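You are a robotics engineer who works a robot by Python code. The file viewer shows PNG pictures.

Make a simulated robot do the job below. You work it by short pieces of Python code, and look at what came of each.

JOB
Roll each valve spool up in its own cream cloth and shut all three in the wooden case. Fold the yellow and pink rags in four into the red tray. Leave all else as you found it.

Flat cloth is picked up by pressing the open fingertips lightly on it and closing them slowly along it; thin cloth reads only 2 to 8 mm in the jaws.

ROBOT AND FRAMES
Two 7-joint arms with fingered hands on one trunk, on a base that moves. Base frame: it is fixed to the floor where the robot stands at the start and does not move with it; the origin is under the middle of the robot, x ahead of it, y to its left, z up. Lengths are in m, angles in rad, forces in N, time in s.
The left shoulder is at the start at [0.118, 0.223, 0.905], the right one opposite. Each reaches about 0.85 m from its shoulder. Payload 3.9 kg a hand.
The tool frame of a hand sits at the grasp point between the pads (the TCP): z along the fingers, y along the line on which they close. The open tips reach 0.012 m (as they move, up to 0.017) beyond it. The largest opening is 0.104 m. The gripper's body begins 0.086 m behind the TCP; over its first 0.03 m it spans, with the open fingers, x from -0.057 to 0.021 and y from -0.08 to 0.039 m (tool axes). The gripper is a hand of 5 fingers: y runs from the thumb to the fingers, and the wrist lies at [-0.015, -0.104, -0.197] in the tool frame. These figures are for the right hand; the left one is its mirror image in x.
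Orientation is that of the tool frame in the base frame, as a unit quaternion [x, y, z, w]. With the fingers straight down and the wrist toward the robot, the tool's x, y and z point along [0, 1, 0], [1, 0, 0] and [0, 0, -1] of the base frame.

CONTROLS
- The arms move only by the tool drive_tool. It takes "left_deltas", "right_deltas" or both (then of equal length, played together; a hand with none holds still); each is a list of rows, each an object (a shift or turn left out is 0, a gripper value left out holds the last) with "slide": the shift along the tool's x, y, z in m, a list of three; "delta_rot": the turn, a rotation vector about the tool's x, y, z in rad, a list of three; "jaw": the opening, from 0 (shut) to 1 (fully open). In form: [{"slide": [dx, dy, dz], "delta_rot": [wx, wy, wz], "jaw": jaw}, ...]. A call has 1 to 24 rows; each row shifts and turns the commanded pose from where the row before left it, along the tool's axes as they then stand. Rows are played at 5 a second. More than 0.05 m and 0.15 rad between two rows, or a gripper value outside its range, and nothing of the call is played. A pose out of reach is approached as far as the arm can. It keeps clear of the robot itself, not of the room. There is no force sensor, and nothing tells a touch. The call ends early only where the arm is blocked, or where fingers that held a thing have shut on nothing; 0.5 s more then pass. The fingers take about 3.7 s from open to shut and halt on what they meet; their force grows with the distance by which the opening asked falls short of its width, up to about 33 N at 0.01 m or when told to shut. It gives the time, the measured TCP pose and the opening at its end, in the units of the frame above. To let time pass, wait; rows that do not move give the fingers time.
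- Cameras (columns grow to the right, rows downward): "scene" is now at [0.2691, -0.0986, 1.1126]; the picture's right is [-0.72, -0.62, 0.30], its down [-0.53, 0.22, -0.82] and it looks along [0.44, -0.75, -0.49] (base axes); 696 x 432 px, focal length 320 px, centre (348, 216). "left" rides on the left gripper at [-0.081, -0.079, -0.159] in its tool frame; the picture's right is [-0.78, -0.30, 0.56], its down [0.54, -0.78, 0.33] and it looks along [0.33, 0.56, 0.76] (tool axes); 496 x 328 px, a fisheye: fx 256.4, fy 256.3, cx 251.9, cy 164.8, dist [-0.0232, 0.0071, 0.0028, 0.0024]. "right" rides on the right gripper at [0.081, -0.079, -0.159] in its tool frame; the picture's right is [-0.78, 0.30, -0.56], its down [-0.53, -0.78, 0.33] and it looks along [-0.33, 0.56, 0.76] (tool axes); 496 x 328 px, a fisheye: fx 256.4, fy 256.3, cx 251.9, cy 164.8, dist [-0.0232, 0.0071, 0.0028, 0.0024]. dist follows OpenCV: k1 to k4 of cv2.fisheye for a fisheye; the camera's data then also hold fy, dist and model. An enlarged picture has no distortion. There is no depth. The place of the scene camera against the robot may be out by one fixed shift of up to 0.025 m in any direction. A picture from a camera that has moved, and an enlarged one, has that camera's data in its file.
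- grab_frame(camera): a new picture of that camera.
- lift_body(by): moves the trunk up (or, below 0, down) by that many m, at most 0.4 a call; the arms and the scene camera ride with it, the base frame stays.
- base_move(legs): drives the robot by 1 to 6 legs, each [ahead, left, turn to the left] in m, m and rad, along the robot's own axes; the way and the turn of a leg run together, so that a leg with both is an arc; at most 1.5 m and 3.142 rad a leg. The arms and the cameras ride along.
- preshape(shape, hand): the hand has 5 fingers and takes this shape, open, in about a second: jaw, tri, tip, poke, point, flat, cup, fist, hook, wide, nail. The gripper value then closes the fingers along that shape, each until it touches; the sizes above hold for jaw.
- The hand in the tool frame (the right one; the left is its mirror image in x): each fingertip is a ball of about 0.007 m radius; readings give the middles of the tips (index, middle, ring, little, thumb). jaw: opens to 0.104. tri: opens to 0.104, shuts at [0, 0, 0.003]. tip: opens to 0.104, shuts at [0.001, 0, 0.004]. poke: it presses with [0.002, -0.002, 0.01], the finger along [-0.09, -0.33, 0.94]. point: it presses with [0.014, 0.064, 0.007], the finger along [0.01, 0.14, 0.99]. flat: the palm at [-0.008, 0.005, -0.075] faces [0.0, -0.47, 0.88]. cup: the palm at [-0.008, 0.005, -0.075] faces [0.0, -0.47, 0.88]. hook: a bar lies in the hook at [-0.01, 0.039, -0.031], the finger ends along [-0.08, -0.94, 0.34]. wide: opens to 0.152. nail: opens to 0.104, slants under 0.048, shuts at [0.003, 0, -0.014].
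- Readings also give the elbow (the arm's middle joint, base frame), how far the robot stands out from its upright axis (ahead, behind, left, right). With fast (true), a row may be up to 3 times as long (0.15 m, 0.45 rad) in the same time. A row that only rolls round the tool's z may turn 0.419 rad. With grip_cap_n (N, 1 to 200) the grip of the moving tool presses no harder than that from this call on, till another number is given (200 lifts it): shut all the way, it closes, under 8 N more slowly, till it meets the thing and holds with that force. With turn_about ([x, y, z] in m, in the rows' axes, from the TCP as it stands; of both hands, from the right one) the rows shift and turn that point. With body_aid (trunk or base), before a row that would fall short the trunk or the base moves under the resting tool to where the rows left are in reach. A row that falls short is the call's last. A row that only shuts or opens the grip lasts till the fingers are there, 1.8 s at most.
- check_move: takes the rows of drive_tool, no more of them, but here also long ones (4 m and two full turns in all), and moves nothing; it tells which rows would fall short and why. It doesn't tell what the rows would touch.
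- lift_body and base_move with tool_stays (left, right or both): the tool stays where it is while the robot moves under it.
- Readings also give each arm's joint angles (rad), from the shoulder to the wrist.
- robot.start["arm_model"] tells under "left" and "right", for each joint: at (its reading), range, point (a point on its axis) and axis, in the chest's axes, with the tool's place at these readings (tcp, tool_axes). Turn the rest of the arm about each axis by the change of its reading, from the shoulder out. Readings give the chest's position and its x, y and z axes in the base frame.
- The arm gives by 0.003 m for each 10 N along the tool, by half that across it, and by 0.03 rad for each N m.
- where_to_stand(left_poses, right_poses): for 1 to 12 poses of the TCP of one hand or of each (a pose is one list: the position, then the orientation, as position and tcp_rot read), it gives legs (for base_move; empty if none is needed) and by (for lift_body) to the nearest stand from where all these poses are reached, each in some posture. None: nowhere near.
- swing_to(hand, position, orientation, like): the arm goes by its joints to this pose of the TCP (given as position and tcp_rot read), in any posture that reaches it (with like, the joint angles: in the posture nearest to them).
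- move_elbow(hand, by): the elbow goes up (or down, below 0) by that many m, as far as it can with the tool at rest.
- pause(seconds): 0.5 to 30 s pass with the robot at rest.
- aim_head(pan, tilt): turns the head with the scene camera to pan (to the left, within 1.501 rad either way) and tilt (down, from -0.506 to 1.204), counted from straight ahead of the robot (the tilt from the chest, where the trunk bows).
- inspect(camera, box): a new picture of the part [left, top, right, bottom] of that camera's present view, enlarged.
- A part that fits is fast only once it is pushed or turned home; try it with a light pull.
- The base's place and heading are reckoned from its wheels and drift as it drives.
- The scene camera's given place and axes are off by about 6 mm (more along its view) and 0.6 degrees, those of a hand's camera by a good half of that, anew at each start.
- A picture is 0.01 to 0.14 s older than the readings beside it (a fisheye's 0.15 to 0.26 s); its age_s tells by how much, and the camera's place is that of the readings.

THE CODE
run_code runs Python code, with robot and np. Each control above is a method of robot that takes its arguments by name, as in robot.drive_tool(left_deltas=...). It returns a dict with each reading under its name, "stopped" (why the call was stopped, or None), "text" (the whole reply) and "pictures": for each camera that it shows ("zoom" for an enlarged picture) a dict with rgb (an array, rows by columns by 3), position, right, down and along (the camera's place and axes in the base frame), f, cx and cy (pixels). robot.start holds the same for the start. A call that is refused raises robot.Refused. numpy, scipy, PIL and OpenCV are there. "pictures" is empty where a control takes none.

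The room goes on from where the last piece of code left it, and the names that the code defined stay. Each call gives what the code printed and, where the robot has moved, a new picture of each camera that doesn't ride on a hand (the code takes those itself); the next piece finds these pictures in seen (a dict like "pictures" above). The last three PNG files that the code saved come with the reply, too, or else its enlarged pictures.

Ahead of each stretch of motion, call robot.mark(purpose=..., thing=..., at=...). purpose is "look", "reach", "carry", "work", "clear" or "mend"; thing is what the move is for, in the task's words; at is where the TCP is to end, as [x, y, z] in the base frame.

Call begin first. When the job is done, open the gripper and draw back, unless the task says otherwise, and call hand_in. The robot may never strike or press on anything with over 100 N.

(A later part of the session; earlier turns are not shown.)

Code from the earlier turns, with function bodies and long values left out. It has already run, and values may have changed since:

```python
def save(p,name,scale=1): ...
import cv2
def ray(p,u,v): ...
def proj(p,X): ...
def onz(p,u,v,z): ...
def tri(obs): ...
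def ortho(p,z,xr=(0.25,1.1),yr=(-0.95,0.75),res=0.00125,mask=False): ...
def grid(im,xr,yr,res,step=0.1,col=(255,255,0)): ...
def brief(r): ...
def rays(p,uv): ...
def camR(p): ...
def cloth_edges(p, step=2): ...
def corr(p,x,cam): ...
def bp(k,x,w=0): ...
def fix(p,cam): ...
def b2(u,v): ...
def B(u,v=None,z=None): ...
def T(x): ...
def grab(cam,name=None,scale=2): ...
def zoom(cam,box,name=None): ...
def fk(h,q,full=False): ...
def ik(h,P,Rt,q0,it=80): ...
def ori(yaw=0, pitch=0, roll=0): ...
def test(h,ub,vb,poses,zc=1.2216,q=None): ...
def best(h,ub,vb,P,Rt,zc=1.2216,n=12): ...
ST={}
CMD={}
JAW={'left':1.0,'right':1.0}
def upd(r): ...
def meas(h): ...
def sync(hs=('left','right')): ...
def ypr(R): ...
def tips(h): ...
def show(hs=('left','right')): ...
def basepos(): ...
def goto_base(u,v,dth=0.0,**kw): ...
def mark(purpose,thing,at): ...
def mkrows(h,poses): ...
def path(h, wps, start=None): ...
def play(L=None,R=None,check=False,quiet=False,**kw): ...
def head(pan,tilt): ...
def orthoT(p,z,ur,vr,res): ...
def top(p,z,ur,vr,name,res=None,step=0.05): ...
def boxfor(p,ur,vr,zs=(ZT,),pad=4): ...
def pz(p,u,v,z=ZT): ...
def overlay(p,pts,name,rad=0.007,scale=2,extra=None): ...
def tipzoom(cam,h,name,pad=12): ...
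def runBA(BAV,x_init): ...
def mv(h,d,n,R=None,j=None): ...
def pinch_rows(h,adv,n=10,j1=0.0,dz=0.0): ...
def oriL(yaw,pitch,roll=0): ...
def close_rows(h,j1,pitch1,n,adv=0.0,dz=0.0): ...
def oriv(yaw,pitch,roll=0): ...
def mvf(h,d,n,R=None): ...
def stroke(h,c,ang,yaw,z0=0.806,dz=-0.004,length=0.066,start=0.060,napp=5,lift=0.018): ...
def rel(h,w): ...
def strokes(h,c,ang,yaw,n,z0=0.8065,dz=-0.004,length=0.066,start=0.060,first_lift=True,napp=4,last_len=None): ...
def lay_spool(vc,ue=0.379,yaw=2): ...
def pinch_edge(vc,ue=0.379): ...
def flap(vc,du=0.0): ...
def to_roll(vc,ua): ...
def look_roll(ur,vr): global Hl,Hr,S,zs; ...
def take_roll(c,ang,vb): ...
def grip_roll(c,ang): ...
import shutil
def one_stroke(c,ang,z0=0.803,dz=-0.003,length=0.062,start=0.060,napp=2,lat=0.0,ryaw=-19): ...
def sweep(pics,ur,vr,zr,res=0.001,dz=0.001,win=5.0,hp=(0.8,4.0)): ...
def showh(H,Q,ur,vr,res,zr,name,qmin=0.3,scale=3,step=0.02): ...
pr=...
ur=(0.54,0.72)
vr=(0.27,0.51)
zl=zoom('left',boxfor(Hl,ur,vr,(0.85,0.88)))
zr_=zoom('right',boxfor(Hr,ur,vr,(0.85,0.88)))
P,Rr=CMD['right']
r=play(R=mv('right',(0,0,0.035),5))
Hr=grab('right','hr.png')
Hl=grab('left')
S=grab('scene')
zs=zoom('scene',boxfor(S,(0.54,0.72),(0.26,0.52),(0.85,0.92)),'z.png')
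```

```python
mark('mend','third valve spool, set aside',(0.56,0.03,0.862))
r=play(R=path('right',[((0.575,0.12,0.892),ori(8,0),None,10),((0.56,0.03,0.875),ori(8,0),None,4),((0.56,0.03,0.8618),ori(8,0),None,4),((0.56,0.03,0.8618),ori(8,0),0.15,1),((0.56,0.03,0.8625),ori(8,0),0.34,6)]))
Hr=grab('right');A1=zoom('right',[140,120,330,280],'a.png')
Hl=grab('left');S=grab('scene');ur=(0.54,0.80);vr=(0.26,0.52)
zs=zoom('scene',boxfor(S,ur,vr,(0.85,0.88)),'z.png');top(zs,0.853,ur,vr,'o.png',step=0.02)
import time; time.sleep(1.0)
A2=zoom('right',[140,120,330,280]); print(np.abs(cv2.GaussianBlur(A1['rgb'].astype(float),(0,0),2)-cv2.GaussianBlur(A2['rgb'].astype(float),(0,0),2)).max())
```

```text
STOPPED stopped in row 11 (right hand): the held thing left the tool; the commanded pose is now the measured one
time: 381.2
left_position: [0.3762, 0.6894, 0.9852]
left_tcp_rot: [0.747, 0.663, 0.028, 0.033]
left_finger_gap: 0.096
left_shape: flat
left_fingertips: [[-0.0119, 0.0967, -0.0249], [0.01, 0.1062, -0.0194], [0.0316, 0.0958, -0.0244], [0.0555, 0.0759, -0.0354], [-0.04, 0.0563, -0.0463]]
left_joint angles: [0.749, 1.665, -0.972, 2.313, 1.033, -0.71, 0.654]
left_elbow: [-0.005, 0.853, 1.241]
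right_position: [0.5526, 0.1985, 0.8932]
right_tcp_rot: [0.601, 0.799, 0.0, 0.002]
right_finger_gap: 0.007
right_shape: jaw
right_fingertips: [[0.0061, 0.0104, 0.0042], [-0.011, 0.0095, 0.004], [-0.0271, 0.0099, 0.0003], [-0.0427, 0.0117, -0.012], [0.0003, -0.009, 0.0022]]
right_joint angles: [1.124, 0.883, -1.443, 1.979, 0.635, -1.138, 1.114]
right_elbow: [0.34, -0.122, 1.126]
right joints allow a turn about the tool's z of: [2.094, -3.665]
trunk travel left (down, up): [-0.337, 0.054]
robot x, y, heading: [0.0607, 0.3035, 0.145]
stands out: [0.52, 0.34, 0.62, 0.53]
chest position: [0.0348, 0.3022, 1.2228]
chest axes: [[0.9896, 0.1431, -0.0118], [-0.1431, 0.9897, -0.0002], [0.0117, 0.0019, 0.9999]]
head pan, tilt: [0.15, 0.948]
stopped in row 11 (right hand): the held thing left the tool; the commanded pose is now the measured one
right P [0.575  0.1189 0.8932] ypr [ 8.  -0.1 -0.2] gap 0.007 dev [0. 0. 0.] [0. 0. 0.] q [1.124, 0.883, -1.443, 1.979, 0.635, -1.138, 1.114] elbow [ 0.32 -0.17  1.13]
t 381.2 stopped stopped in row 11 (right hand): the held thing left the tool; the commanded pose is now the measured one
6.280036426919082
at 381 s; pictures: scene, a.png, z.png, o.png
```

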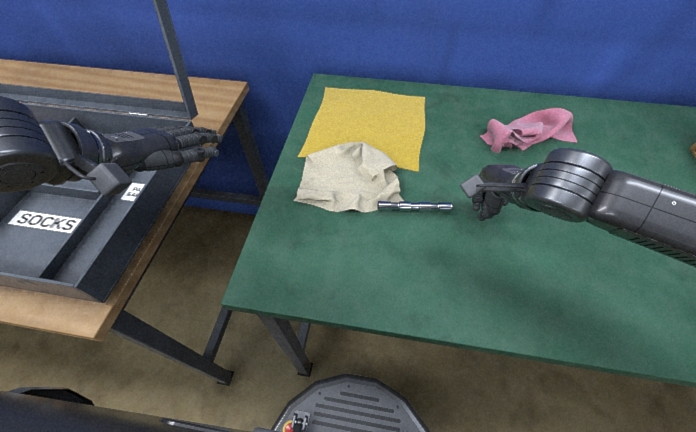

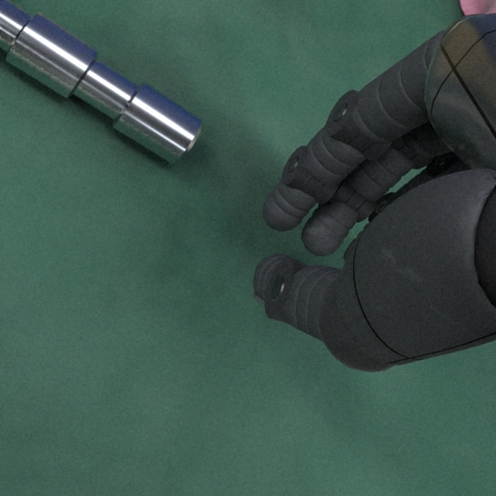

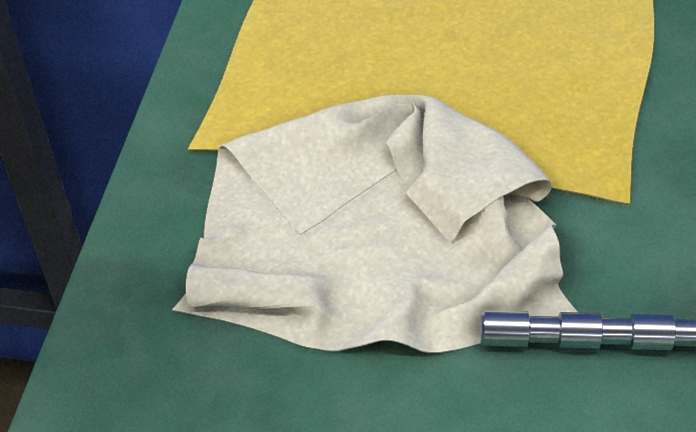

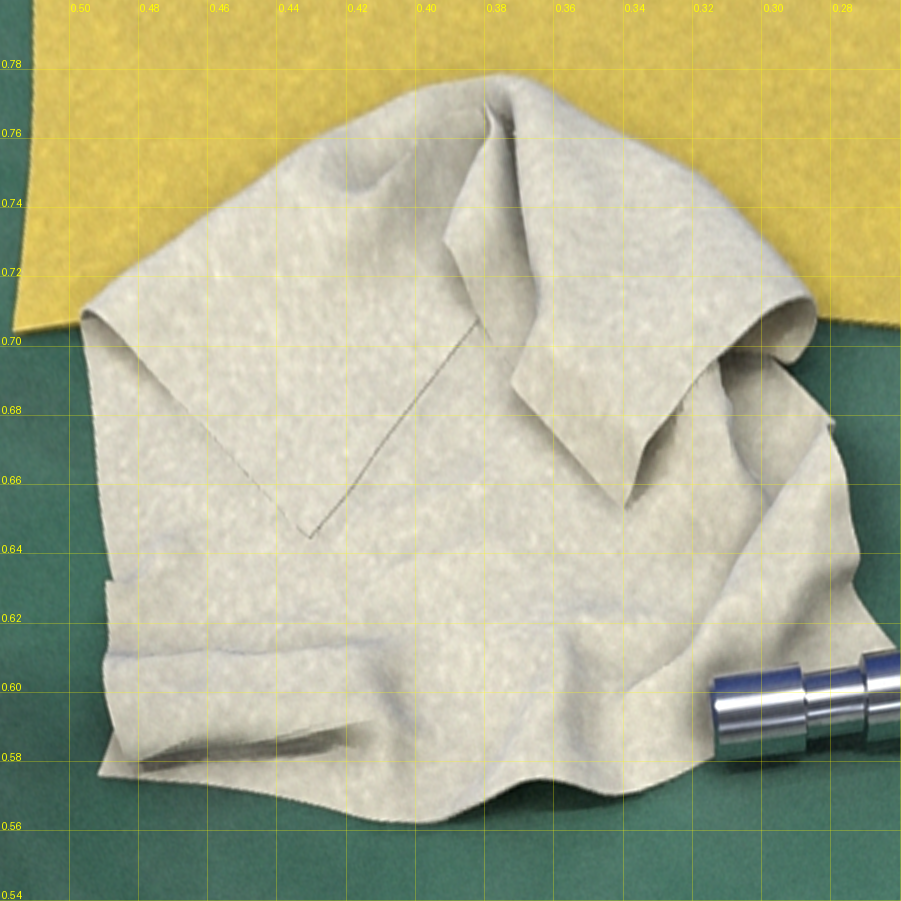

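```python
Hr=grab('right');S=grab('scene');ur=(0.54,0.66);vr=(0.13,0.35)
zs=zoom('scene',boxfor(S,ur,vr,(0.85,0.87)));top(zs,0.8605,ur,vr,'a.png',step=0.02)
zr_=zoom('right',boxfor(Hr,ur,vr,(0.85,0.87)));top(zr_,0.8605,ur,vr,'b.png',step=0.02)
```

```text
at 381 s; pictures: a.png, b.png
```

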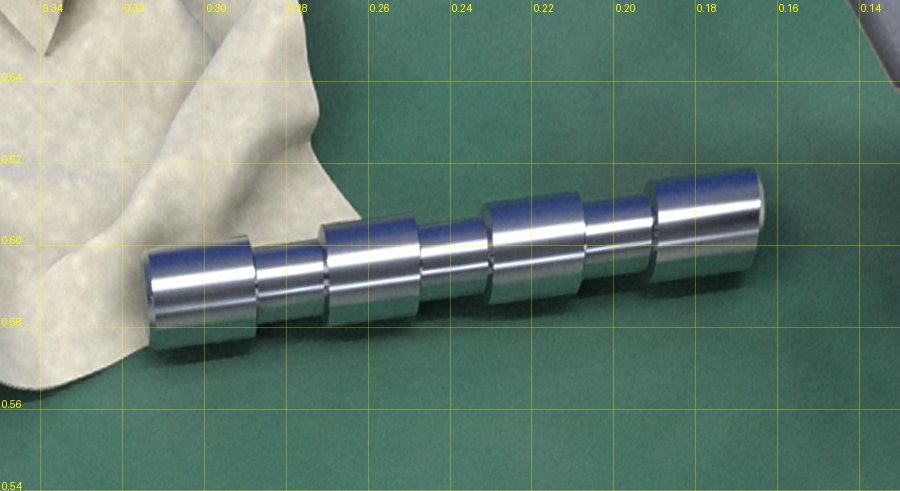

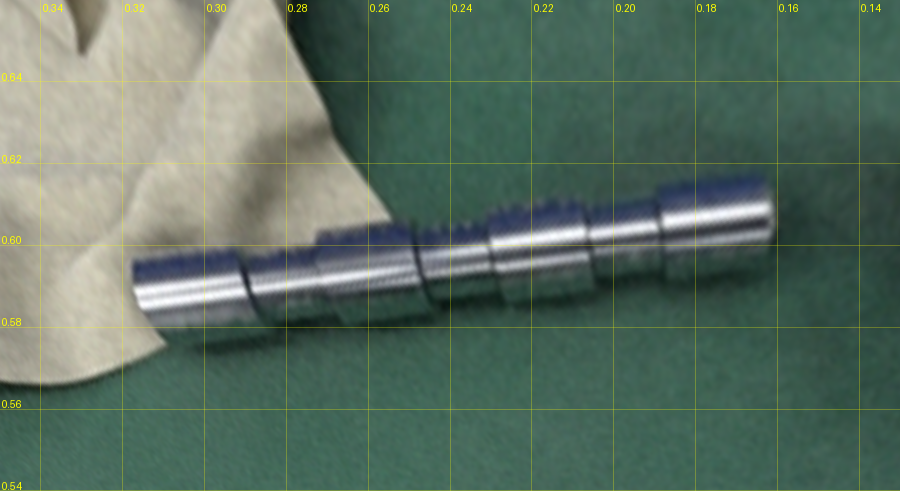

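```python
show()
p=grab('scene','s.png')
```

```text
left P [0.4694 0.6297 0.9852] ypr [-14.9  -5.   -0.1] gap 0.096 dev [-0.6 -0.3  0.2] [-0.1  0.1  0.1] q [0.749, 1.665, -0.972, 2.313, 1.033, -0.71, 0.654] elbow [0.11 0.85 1.24]
right P [0.575  0.1189 0.8932] ypr [ 8.  -0.1 -0.2] gap 0.007 dev [0. 0. 0.] [0. 0. 0.] q [1.124, 0.883, -1.443, 1.979, 0.635, -1.138, 1.114] elbow [ 0.32 -0.17  1.13]
t 381.2 stopped stopped in row 11 (right hand): the held thing left the tool; the commanded pose is now the measured one
at 381 s; pictures: s.png
```

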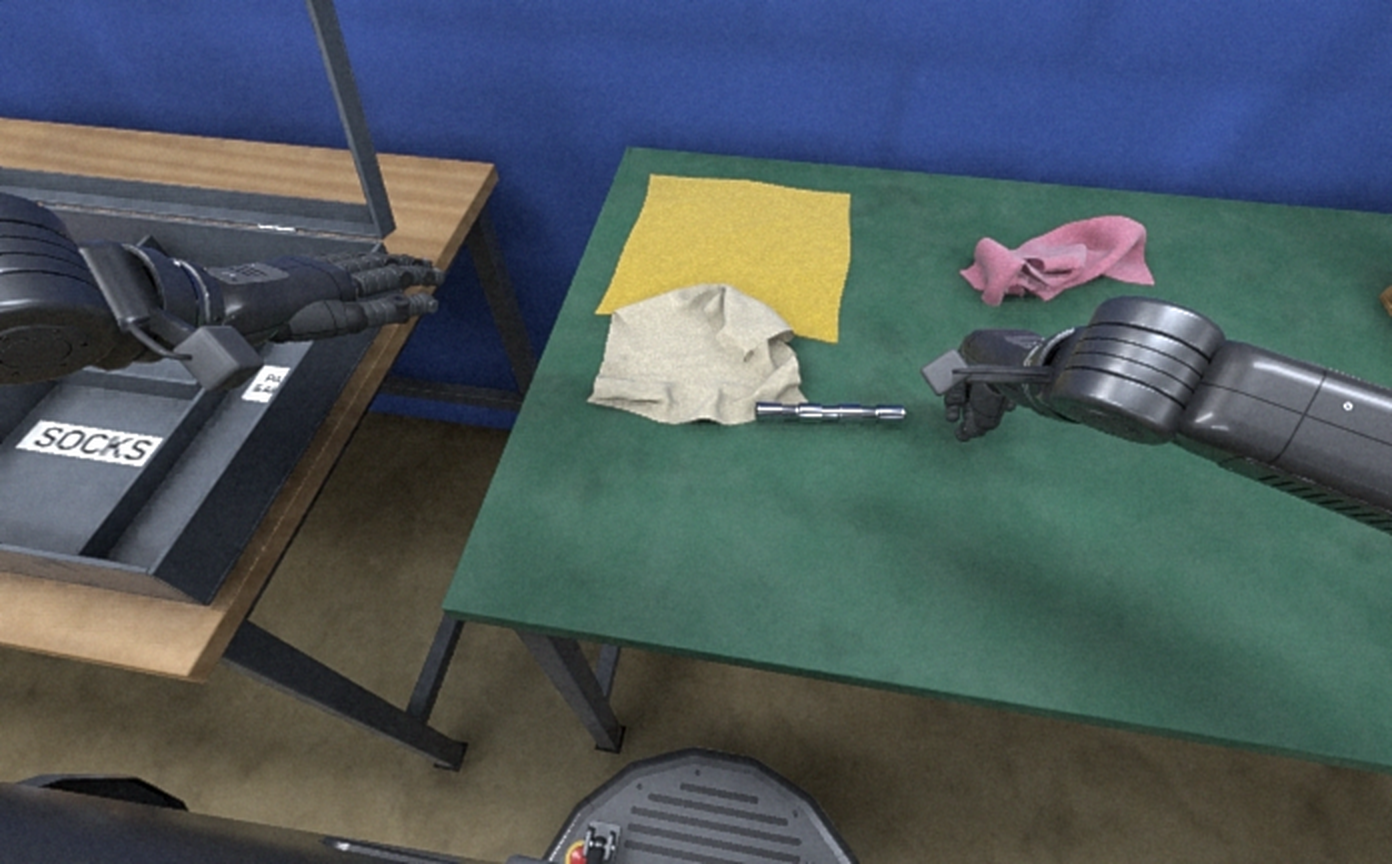

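```python
S=grab('scene');ur=(0.50,0.84);vr=(0.12,0.54)
zs=zoom('scene',boxfor(S,ur,vr,(0.85,0.87)),'z.png'); top(zs,0.856,ur,vr,'o.png',step=0.02)
print(robot.start.keys())
```

```text
dict_keys(['stopped', 'text', 'time', 'left_position', 'left_tcp_rot', 'left_finger_gap', 'left_shape', 'left_fingertips', 'left_joint angles', 'left_elbow', 'right_position', 'right_tcp_rot', 'right_finger_gap', 'right_shape', 'right_fingertips', 'right_joint angles', 'right_elbow', 'trunk travel left (down, up)', 'robot x, y, heading', 'stands out', 'chest position', 'chest axes', 'head pan, tilt', 'pictures', 'arm_model'])
at 381 s; pictures: z.png, o.png
```

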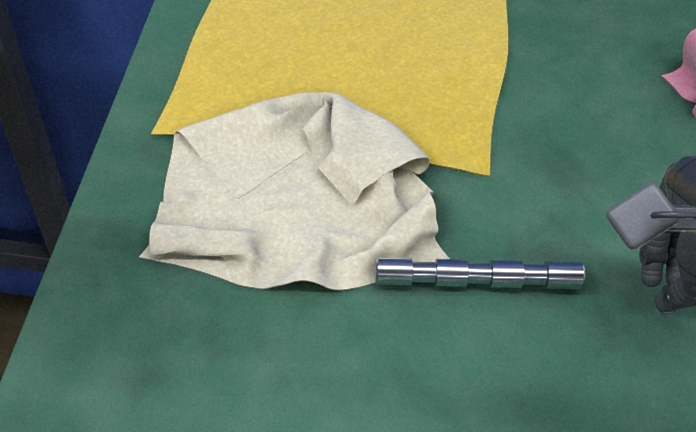

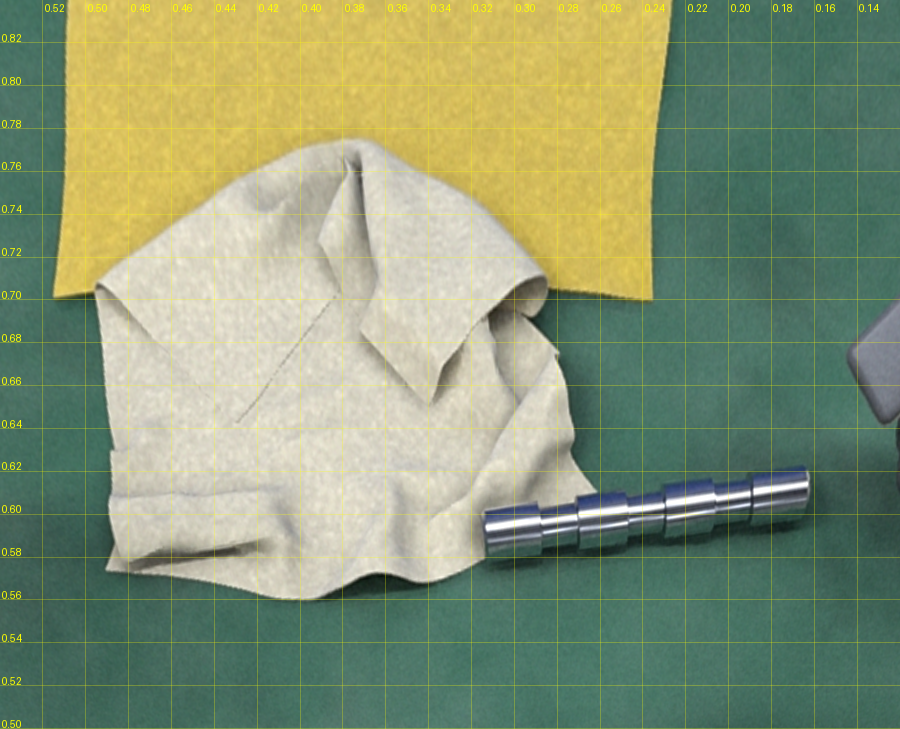

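```python
sync(); JAW['right']=0.07
mark('mend','valve spool, off the corner of its cloth',(0.597,0.238,0.859))
pr=path('right',[((0.590,0.20,0.897),ori(7.5),0.30,6),((0.597,0.238,0.884),ori(7.5),0.40,4),((0.597,0.238,0.8625),ori(7.5),0.40,4)])
play(R=pr); print(np.round(tips('right'),4))
pR=grab('right','r.png')
```

```text
right P [0.598  0.2381 0.8622] ypr [ 7.5 -0.1 -0.3] gap 0.0418 dev [ 1.   0.1 -0.3] [-0.3 -0.2  0. ] q [1.098, 0.508, -1.471, 1.754, 0.524, -1.251, 1.229] elbow [ 0.38 -0.07  1.09]
t 384.5 stopped None
[[0.6252 0.2476 0.858 ]
 [0.6267 0.2308 0.858 ]
 [0.6297 0.2133 0.8625]
 [0.6334 0.2009 0.8743]
 [0.569  0.235  0.8593]]
at 384 s; pictures: scene, r.png
```

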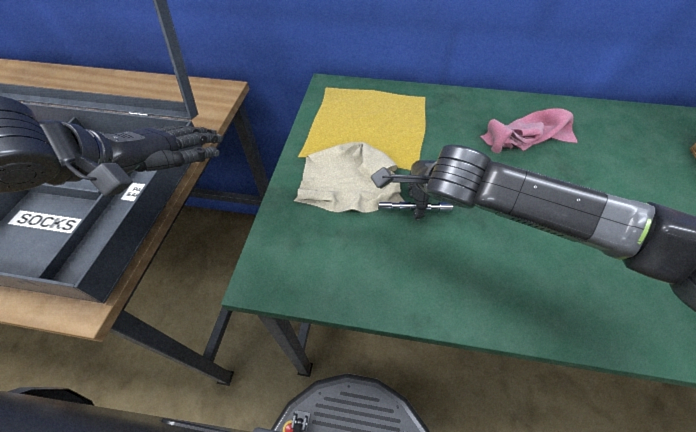

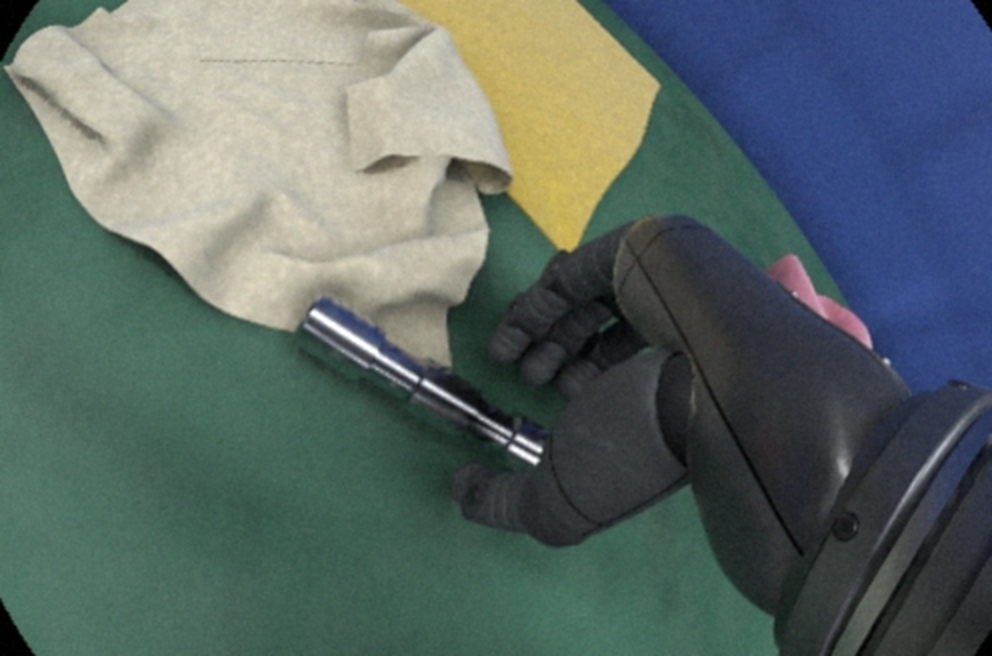

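```python
P,Rr=CMD['right']
pr=path('right',[((0.597,0.238,0.8608),ori(7.5,-2),0.26,3),((0.597,0.238,0.8603),ori(7.5,-3),0.12,3),((0.597,0.238,0.8603),ori(7.5,-3),0.03,2)])
play(R=pr,grip_cap_n=12); print(np.round(tips('right'),4))
pR=grab('right'); 
uv=proj(pR,np.array([B(0.597,0.238,0.86)]))[0]
zoom('right',[uv[0]-110,uv[1]-75,uv[0]+110,uv[1]+75],'r.png')
```

```text
right P [0.5974 0.2387 0.8627] ypr [ 7.7 -3.1  0.1] gap 0.0168 dev [0.4 0.7 2.4] [ 0.1 -0.1  0.2] q [1.079, 0.522, -1.475, 1.784, 0.45, -1.236, 1.262] elbow [ 0.38 -0.07  1.08]
t 386.8 stopped None
[[0.6087 0.2464 0.8601]
 [0.6123 0.2315 0.8594]
 [0.6132 0.2136 0.8624]
 [0.6138 0.1987 0.8752]
 [0.5795 0.2369 0.8587]]
at 387 s; pictures: scene, r.png
```

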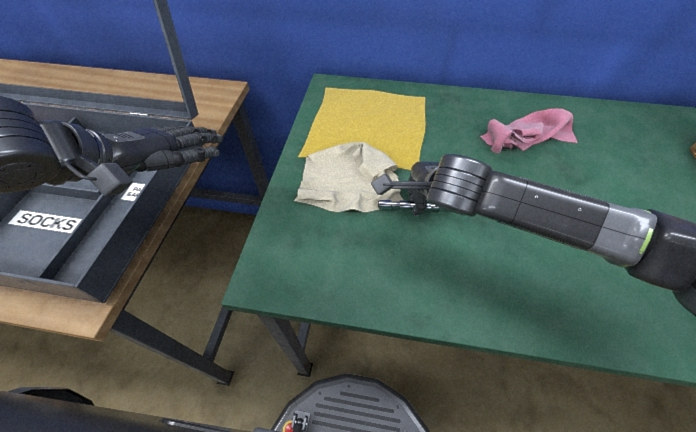

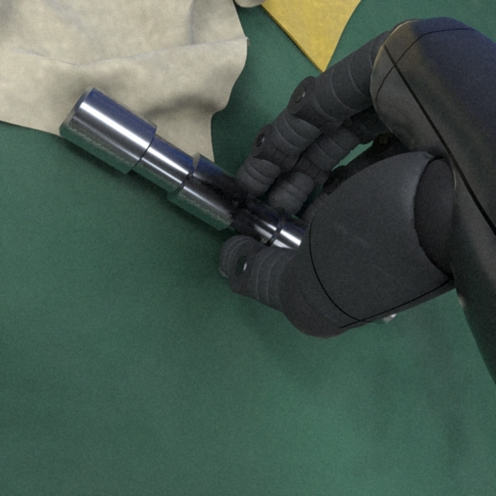

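```python
mark('mend','valve spool, aside while its cloth is spread',(0.50,0.105,0.862))
pr=path('right',[((0.597,0.237,0.8606),ori(7.5,-1),0.03,1),((0.598,0.225,0.867),ori(7.5,-1),0.03,2),((0.585,0.165,0.868),ori(6,-1),0.03,3),((0.515,0.11,0.868),ori(2,-1),0.03,4),((0.50,0.105,0.8625),ori(1,-1),0.03,3)])
play(R=pr); print(np.round(tips('right'),4))
pR=grab('right'); 
uv=proj(pR,np.array([B(0.50,0.105,0.86)]))[0]
zoom('right',[uv[0]-110,uv[1]-75,uv[0]+110,uv[1]+75],'r.png')
```

```text
right P [0.5008 0.1059 0.8624] ypr [ 0.8 -1.3 -0.3] gap 0.0171 dev [ 0.8  0.9 -0.1] [-0.3 -0.3 -0.2] q [0.967, 0.976, -1.482, 2.204, 0.379, -1.264, 1.389] elbow [ 0.28 -0.19  1.11]
t 390.4 stopped None
[[0.5138 0.1123 0.86  ]
 [0.5137 0.095  0.8598]
 [0.5125 0.0784 0.8624]
 [0.5128 0.0643 0.8747]
 [0.483  0.1072 0.8602]]
at 390 s; pictures: scene, r.png
```

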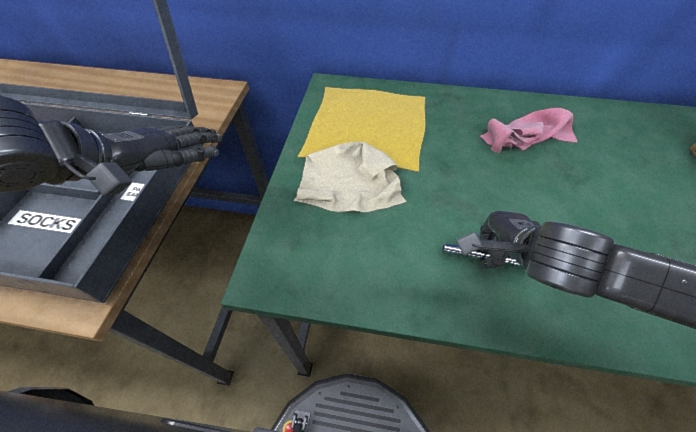

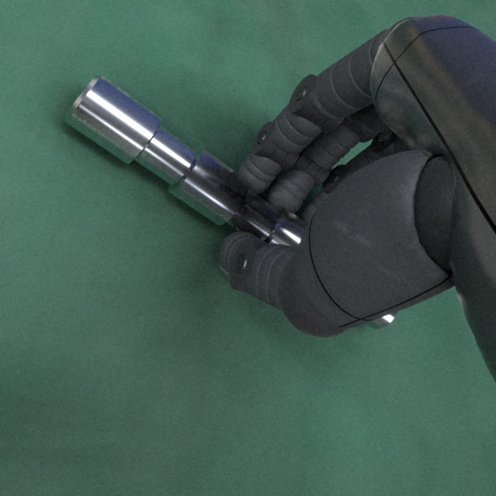

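```python
mark('clear','valve spool',(0.51,0.12,0.90))
pr=path('right',[((0.50,0.105,0.8618),ori(1,-1),0.15,1),((0.50,0.105,0.862),ori(1,-1),0.24,3),((0.50,0.105,0.864),ori(1,-1),0.34,3),((0.505,0.11,0.90),ori(4,-1),0.44,4)])
play(R=pr)
upd(robot.preshape(shape='jaw',hand='left')); JAW['left']=1.0
S=grab('scene');ur=(0.44,0.80);vr=(0.0,0.54)
zs=zoom('scene',boxfor(S,(0.54,0.80),(0.22,0.52),(0.85,0.87)),'z.png'); top(zs,0.854,(0.53,0.80),(0.22,0.52),'o.png',step=0.02)
```

```text
right P [0.506 0.111 0.899] ypr [ 3.9 -1.1 -0.1] gap 0.0435 dev [ 1.  1. -1.] [-0.1 -0.1 -0.2] q [1.065, 0.995, -1.463, 2.248, 0.503, -1.276, 1.316] elbow [ 0.29 -0.19  1.13]
t 393.4 stopped None
at 394 s; pictures: scene, z.png, o.png
```

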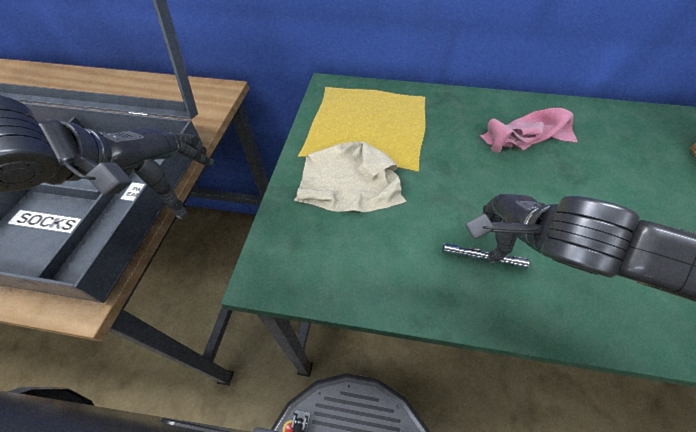

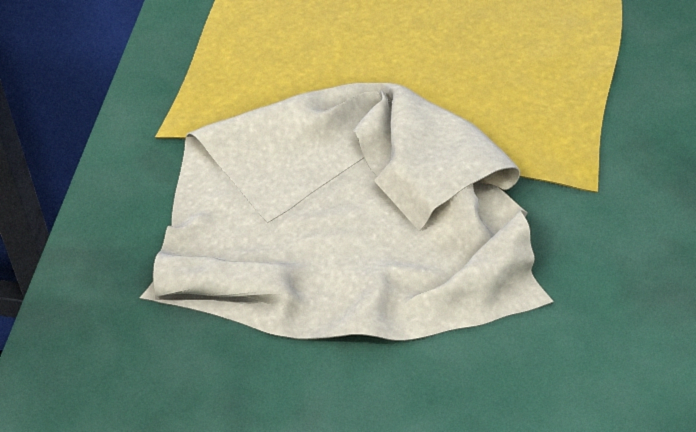

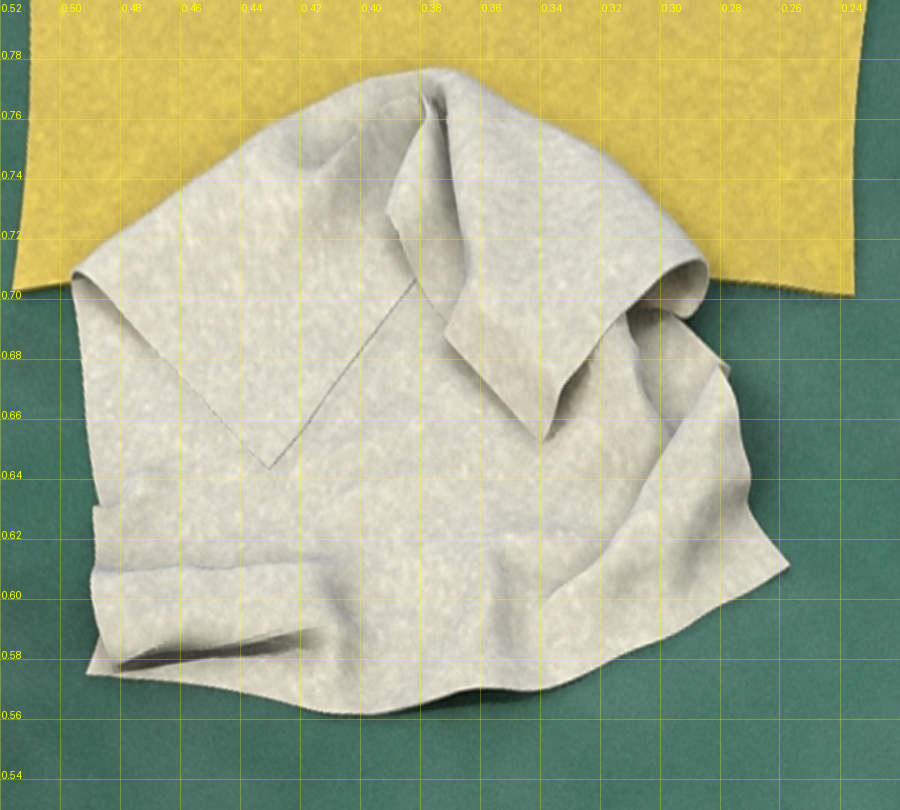

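```python
sync()
def seqs_for(utop,ztop,ptop):
    pr=path('right',[((0.60,0.25,0.90),ori(22,-2),0.33,7),((0.634,0.285,0.8583),ori(26,-2),0.33,5),((0.60,0.275,0.98),oriv(24,ptop*0.4),0,6),((utop,0.272,ztop),oriv(22,ptop),0,8),((utop+0.08,0.272,0.98),oriv(22,ptop*0.4),0,6),((0.62,0.272,0.87),oriv(22,10),0,8)])
    pl=path('left',[((0.58,0.50,0.92),ori(-20,-2),0.33,7),((0.600,0.462,0.8583),ori(-20,-2),0.33,5),((0.58,0.466,0.98),oriv(-22,ptop*0.4),0,6),((utop,0.468,ztop),oriv(-22,ptop),0,8),((utop+0.08,0.468,0.98),oriv(-22,ptop*0.4),0,6),((0.60,0.468,0.87),oriv(-22,10),0,8)])
    return pl,pr
for a in [(0.44,1.10,-10),(0.44,1.10,-30),(0.47,1.10,-20),(0.50,1.10,-30)]:
    print(a); pl,pr=seqs_for(*a); play(L=pl,R=pr,check=True)
print(ST['chest position'],ST['trunk travel left (down, up)'])
```

```text
(0.44, 1.1, -10)
left rows 40 max step 0.035 rot 0.041
right rows 40 max step 0.034 rot 0.062
left hand would fall short: row 12, 13, 14 (row 12: joint 4 at its end (1 is at the shoulder); short by 0.01 m and 0.0 rad; another posture of the arm reaches the last pose; with body_aid the robot looks for a place from which the rows are in reach)
left fingertips at the last pose, as now bent (base frame): [[0.584, 0.529, 0.858], [0.589, 0.545, 0.856], [0.596, 0.561, 0.859], [0.6, 0.578, 0.878], [0.476, 0.556, 0.875]]
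right fingertips at the last pose, as now bent (base frame): [[0.597, 0.377, 0.862], [0.605, 0.362, 0.861], [0.614, 0.348, 0.864], [0.625, 0.336, 0.874], [0.548, 0.341, 0.872]]
(0.44, 1.1, -30)
left rows 40 max step 0.035 rot 0.069
right rows 40 max step 0.034 rot 0.069
left hand would fall short: row 11, 12, 13, 14, 15 (row 11: joint 4 at its end (1 is at the shoulder); short by 0.006 m and 0.017 rad; another posture of the arm reaches the last pose; with body_aid the robot looks for a place from which the rows are in reach)
right hand would fall short: row 12, 13, 14 (row 12: joint 4 at its end (1 is at the shoulder); short by 0.011 m and 0.017 rad; another posture of the arm reaches the last pose; with body_aid the robot looks for a place from which the rows are in reach)
left fingertips at the last pose, as now bent (base frame): [[0.584, 0.528, 0.858], [0.589, 0.545, 0.856], [0.596, 0.561, 0.859], [0.6, 0.578, 0.878], [0.477, 0.555, 0.875]]
right fingertips at the last pose, as now bent (base frame): [[0.597, 0.377, 0.862], [0.606, 0.362, 0.861], [0.614, 0.348, 0.864], [0.625, 0.337, 0.874], [0.548, 0.341, 0.872]]
(0.47, 1.1, -20)
left rows 40 max step 0.035 rot 0.052
right rows 40 max step 0.032 rot 0.062
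left hand would fall short: row 12, 13, 14 (row 12: joint 4 at its end (1 is at the shoulder); short by 0.015 m and 0.017 rad; another posture of the arm reaches the last pose; with body_aid the robot looks for a place from which the rows are in reach)
left fingertips at the last pose, as now bent (base frame): [[0.584, 0.529, 0.858], [0.589, 0.545, 0.856], [0.596, 0.561, 0.859], [0.6, 0.578, 0.878], [0.476, 0.556, 0.875]]
right fingertips at the last pose, as now bent (base frame): [[0.597, 0.377, 0.862], [0.606, 0.362, 0.861], [0.614, 0.348, 0.864], [0.625, 0.337, 0.874], [0.548, 0.341, 0.872]]
(0.5, 1.1, -30)
left rows 40 max step 0.035 rot 0.069
right rows 40 max step 0.032 rot 0.069
left hand would fall short: row 12, 13 (row 12: joint 4 at its end (1 is at the shoulder); short by 0.014 m and 0.035 rad; another posture of the arm reaches the last pose; with body_aid the robot looks for a place from which the rows are in reach)
left fingertips at the last pose, as now bent (base frame): [[0.584, 0.529, 0.858], [0.589, 0.545, 0.856], [0.596, 0.561, 0.859], [0.6, 0.578, 0.878], [0.477, 0.556, 0.875]]
right fingertips at the last pose, as now bent (base frame): [[0.597, 0.377, 0.862], [0.605, 0.362, 0.861], [0.614, 0.348, 0.864], [0.625, 0.337, 0.874], [0.548, 0.341, 0.872]]
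[0.0349, 0.3027, 1.2221] [-0.337, 0.054]
at 394 s; pictures: scene
```

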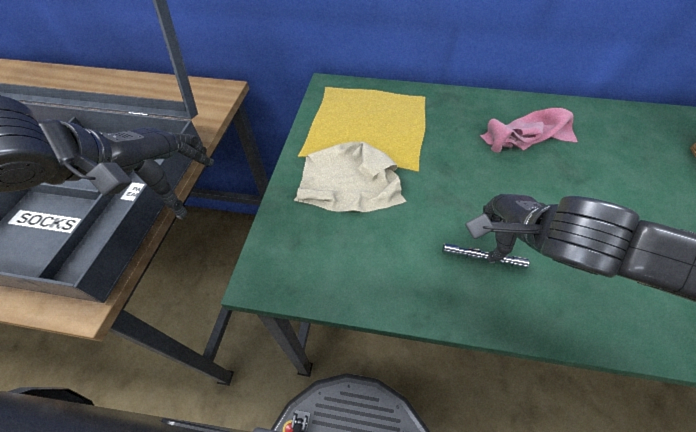

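```python
def chk(pl,pr):
    n=max(len(pl),len(pr)); pl=list(pl)+[pl[-1]]*(n-len(pl)); pr=list(pr)+[pr[-1]]*(n-len(pr))
    st=int(np.ceil(n/24)); idx=list(range(n-1,-1,-st))[::-1]
    r=robot.check_move(left_deltas=mkrows('left',[pl[i] for i in idx]),right_deltas=mkrows('right',[pr[i] for i in idx]))
    t='\n'.join(l for l in r['text'].split('\n') if 'fingertips at' not in l); print(t[:600]); return 'every row' in t
for a in [(0.44,1.10,0),(0.44,1.10,10),(0.46,1.10,5),(0.42,1.10,15),(0.48,1.10,-5)]:
    print(a); pl,pr=seqs_for(*a); chk(pl,pr)
print(T(S['position']))
```

```text
(0.44, 1.1, 0)
every row is in reach
(0.44, 1.1, 10)
every row is in reach
(0.46, 1.1, 5)
every row is in reach
(0.42, 1.1, 15)
every row is in reach
(0.48, 1.1, -5)
every row is in reach
[0.1868 0.3074 1.3844]
at 394 s; pictures: scene
```

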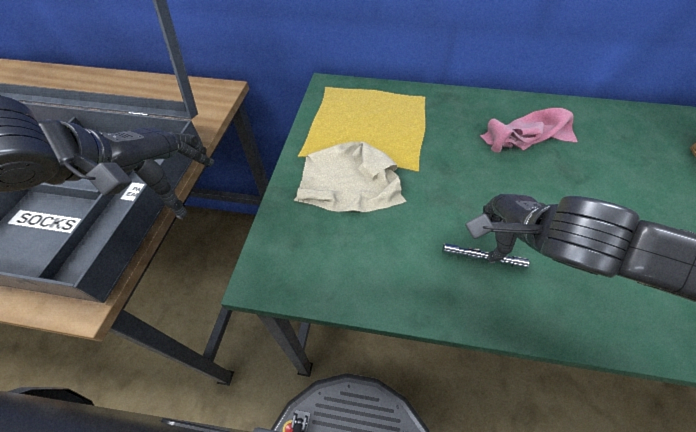

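```python
sync()
mark('mend','cream cloth, its two near corners',(0.634,0.285,0.8583))
pr=path('right',[((0.595,0.24,0.905),ori(20,-2),0.36,8),((0.634,0.285,0.876),ori(26,-2),0.33,5),((0.634,0.285,0.8583),ori(26,-2),0.33,4)])
pl=path('left',[((0.575,0.505,0.92),ori(-20,-2),0.50,8),((0.600,0.464,0.878),ori(-20,-2),0.34,5),((0.600,0.464,0.8583),ori(-20,-2),0.34,4)])
if chk(pl,pr):
    play(L=pl,R=pr); print(np.round(tips('left'),3),np.round(tips('right'),3))
    pL=grab('left','l.png');pR=grab('right','r.png')
```

```text
every row is in reach
left P [0.6013 0.4636 0.8631] ypr [-19.8  -2.   -0.1] gap 0.0354 dev [ 1.3 -0.4  4.8] [-0.1  0.1  0.2] q [0.819, 0.794, -1.089, 1.817, 0.665, -1.018, 0.646] elbow [0.3  0.74 1.06]
right P [0.6343 0.2854 0.8626] ypr [25.8 -1.7 -0.1] gap 0.0354 dev [0.3 0.4 4.3] [-0.2  0.2 -0.2] q [1.164, 0.412, -1.504, 1.543, 0.682, -0.969, 0.876] elbow [ 0.4  -0.04  1.1 ]
t 398.2 stopped None
[[0.623 0.449 0.86 ]
 [0.629 0.465 0.86 ]
 [0.634 0.48  0.864]
 [0.641 0.494 0.876]
 [0.577 0.472 0.859]] [[0.653 0.301 0.859]
 [0.662 0.287 0.86 ]
 [0.668 0.272 0.864]
 [0.677 0.257 0.876]
 [0.612 0.275 0.858]]
at 398 s; pictures: scene, l.png, r.png
```

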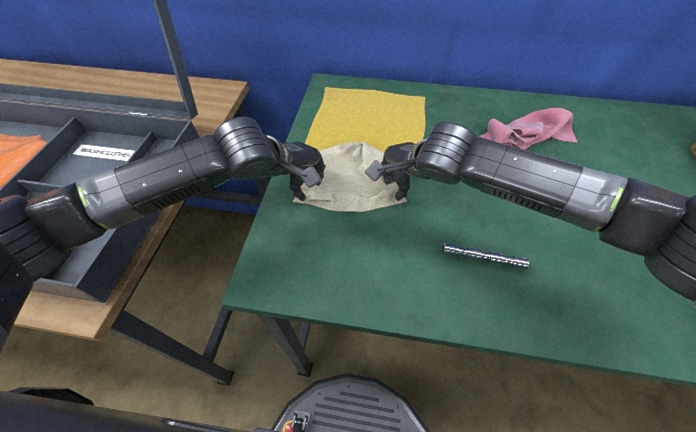

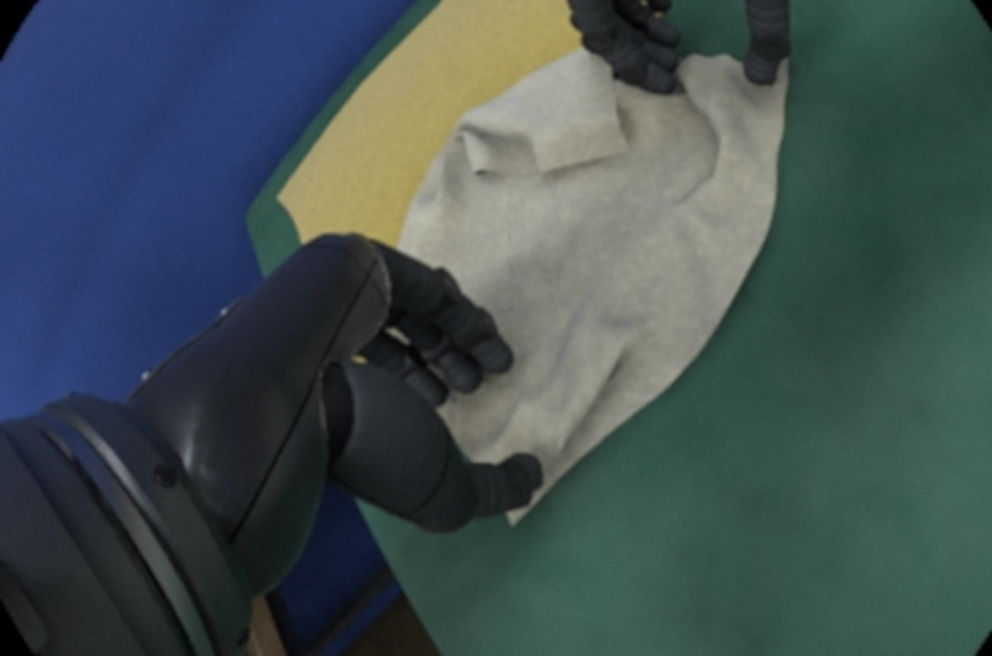

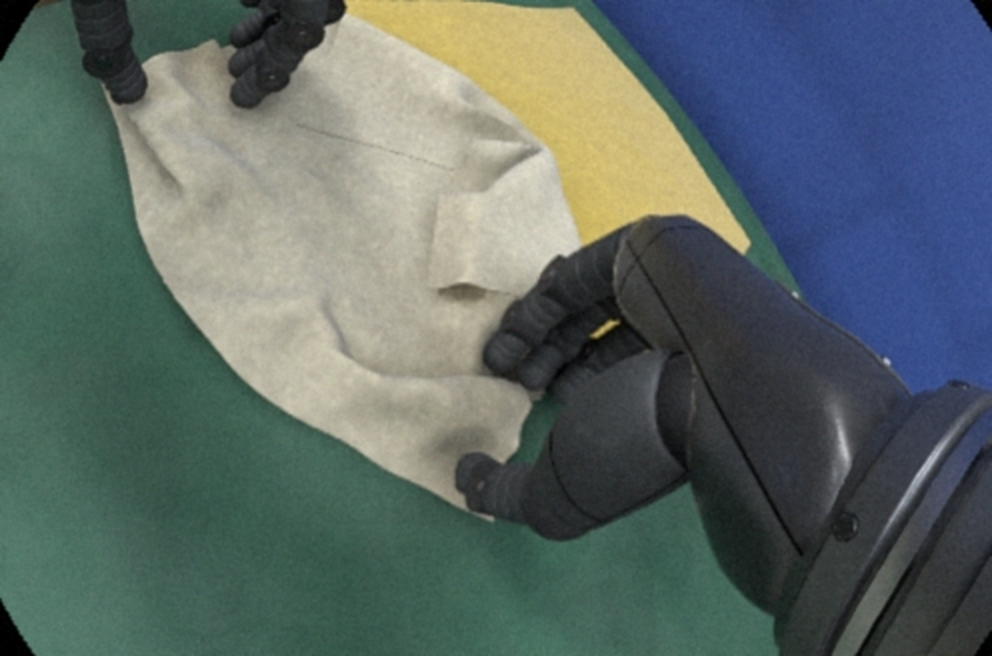

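```python
L=close_rows('left',0.0,-5,11,dz=-0.0007);R_=close_rows('right',0.0,-5,11,dz=-0.0007)
play(L=L+L[-1:]*2,R=R_+R_[-1:]*2,grip_cap_n=20)
mark('mend','cream cloth, lifted to hang it out flat',(0.43,0.275,1.11))
pr=path('right',[((0.622,0.281,0.91),oriv(25,-2),0,5)])
pl=path('left',[((0.598,0.465,0.91),oriv(-21,-2),0,5)])
play(L=pl,R=pr)
pL=grab('left','l.png');pR=grab('right','r.png')
```

```text
left P [0.6012 0.4639 0.8611] ypr [-20.   -5.2   0.1] gap 0.0023 dev [ 1.2 -0.1  3.5] [-0.  -0.2 -0. ] q [0.778, 0.812, -1.079, 1.843, 0.597, -0.962, 0.677] elbow [0.29 0.74 1.06]
right P [0.634  0.2864 0.8611] ypr [26.2 -5.4  0. ] gap 0.0035 dev [0.  1.4 3.5] [ 0.2 -0.4  0.2] q [1.131, 0.436, -1.497, 1.583, 0.586, -0.932, 0.923] elbow [ 0.39 -0.05  1.09]
t 401.4 stopped None
left P [0.5993 0.4652 0.9087] ypr [-21.1  -2.    0.6] gap 0.0006 dev [ 1.3  0.2 -1.3] [-0.1 -0.1 -0.1] q [0.883, 0.824, -1.052, 1.899, 0.742, -1.115, 0.623] elbow [0.3  0.75 1.08]
right P [0.6214 0.2817 0.9095] ypr [25.1 -1.8 -1. ] gap 0.0012 dev [-0.6  0.7 -0.5] [-0.1 -0.1  0. ] q [1.216, 0.452, -1.459, 1.682, 0.71, -1.107, 0.906] elbow [ 0.4  -0.05  1.12]
t 403.8 stopped None
at 404 s; pictures: scene, l.png, r.png
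```

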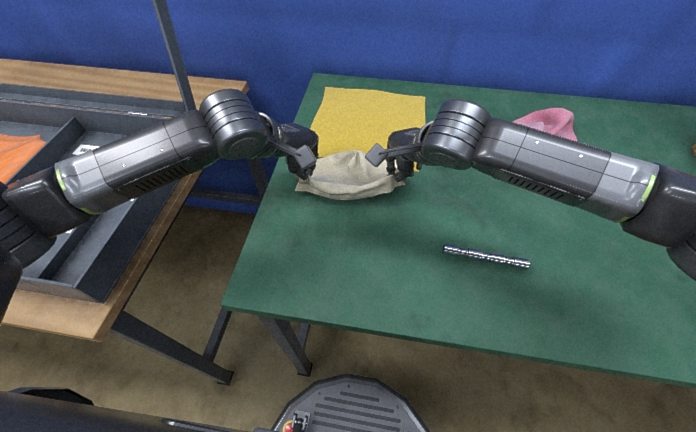

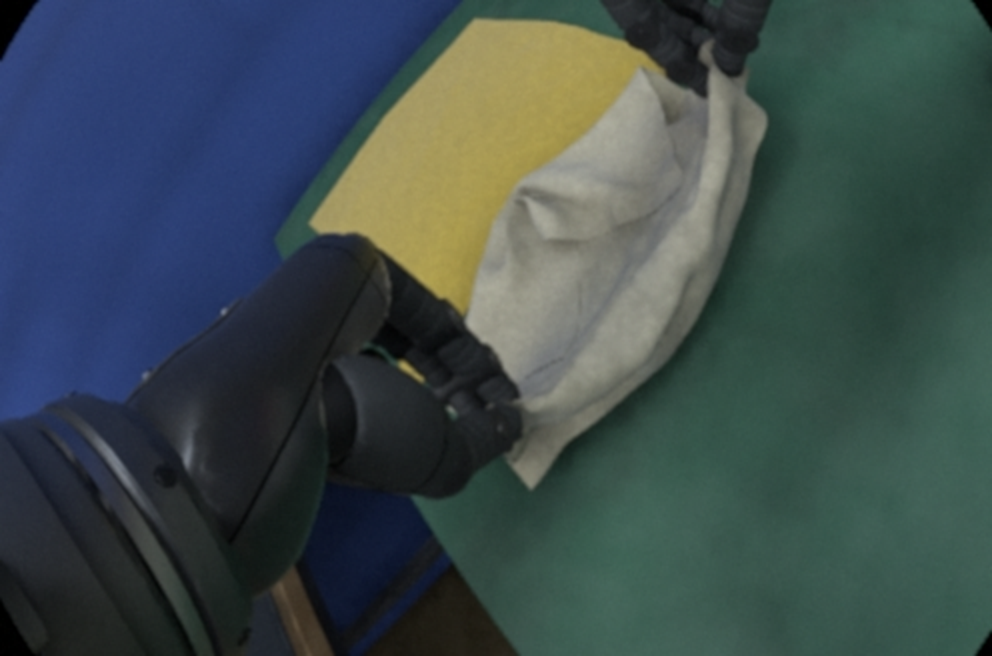

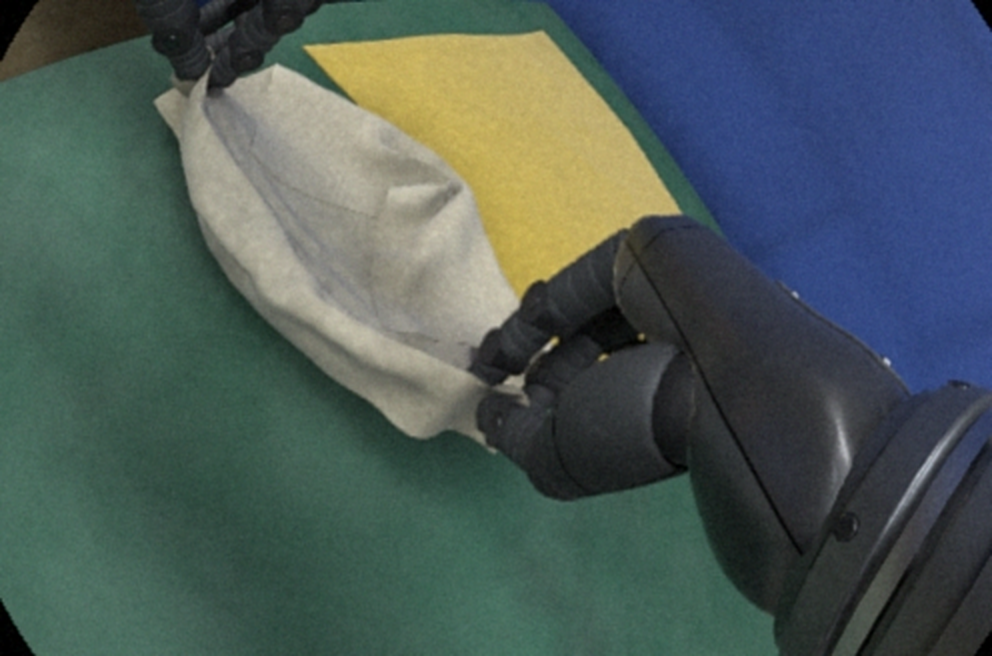

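```python
pr=path('right',[((0.59,0.276,0.99),oriv(24,2),0,6),((0.50,0.273,1.085),oriv(22,8),0,6),((0.43,0.272,1.11),oriv(22,12),0,6)])
pl=path('left',[((0.58,0.467,0.99),oriv(-22,2),0,6),((0.50,0.468,1.085),oriv(-22,8),0,6),((0.43,0.468,1.11),oriv(-22,12),0,6)])
if chk(pl,pr):
    play(L=pl,R=pr)
    pL=grab('left','l.png');pR=grab('right','r.png')
```

```text
every row is in reach
left P [0.4314 0.4682 1.1092] ypr [-22.1  11.2  -4.7] gap 0.0003 dev [ 1.4  0.2 -0.8] [-0.1  0.1  0.4] q [1.276, 0.948, -0.801, 2.339, 1.471, -1.742, 0.915] elbow [0.31 0.78 1.18]
right P [0.4295 0.2719 1.1104] ypr [22.4 11.1  4.4] gap 0.0012 dev [-0.5 -0.1  0.4] [-0.1 -0.1  0. ] q [1.573, 0.494, -1.185, 2.22, 1.367, -1.7, 1.306] elbow [ 0.42 -0.07  1.23]
t 411.5 stopped None
at 412 s; pictures: scene, l.png, r.png
```

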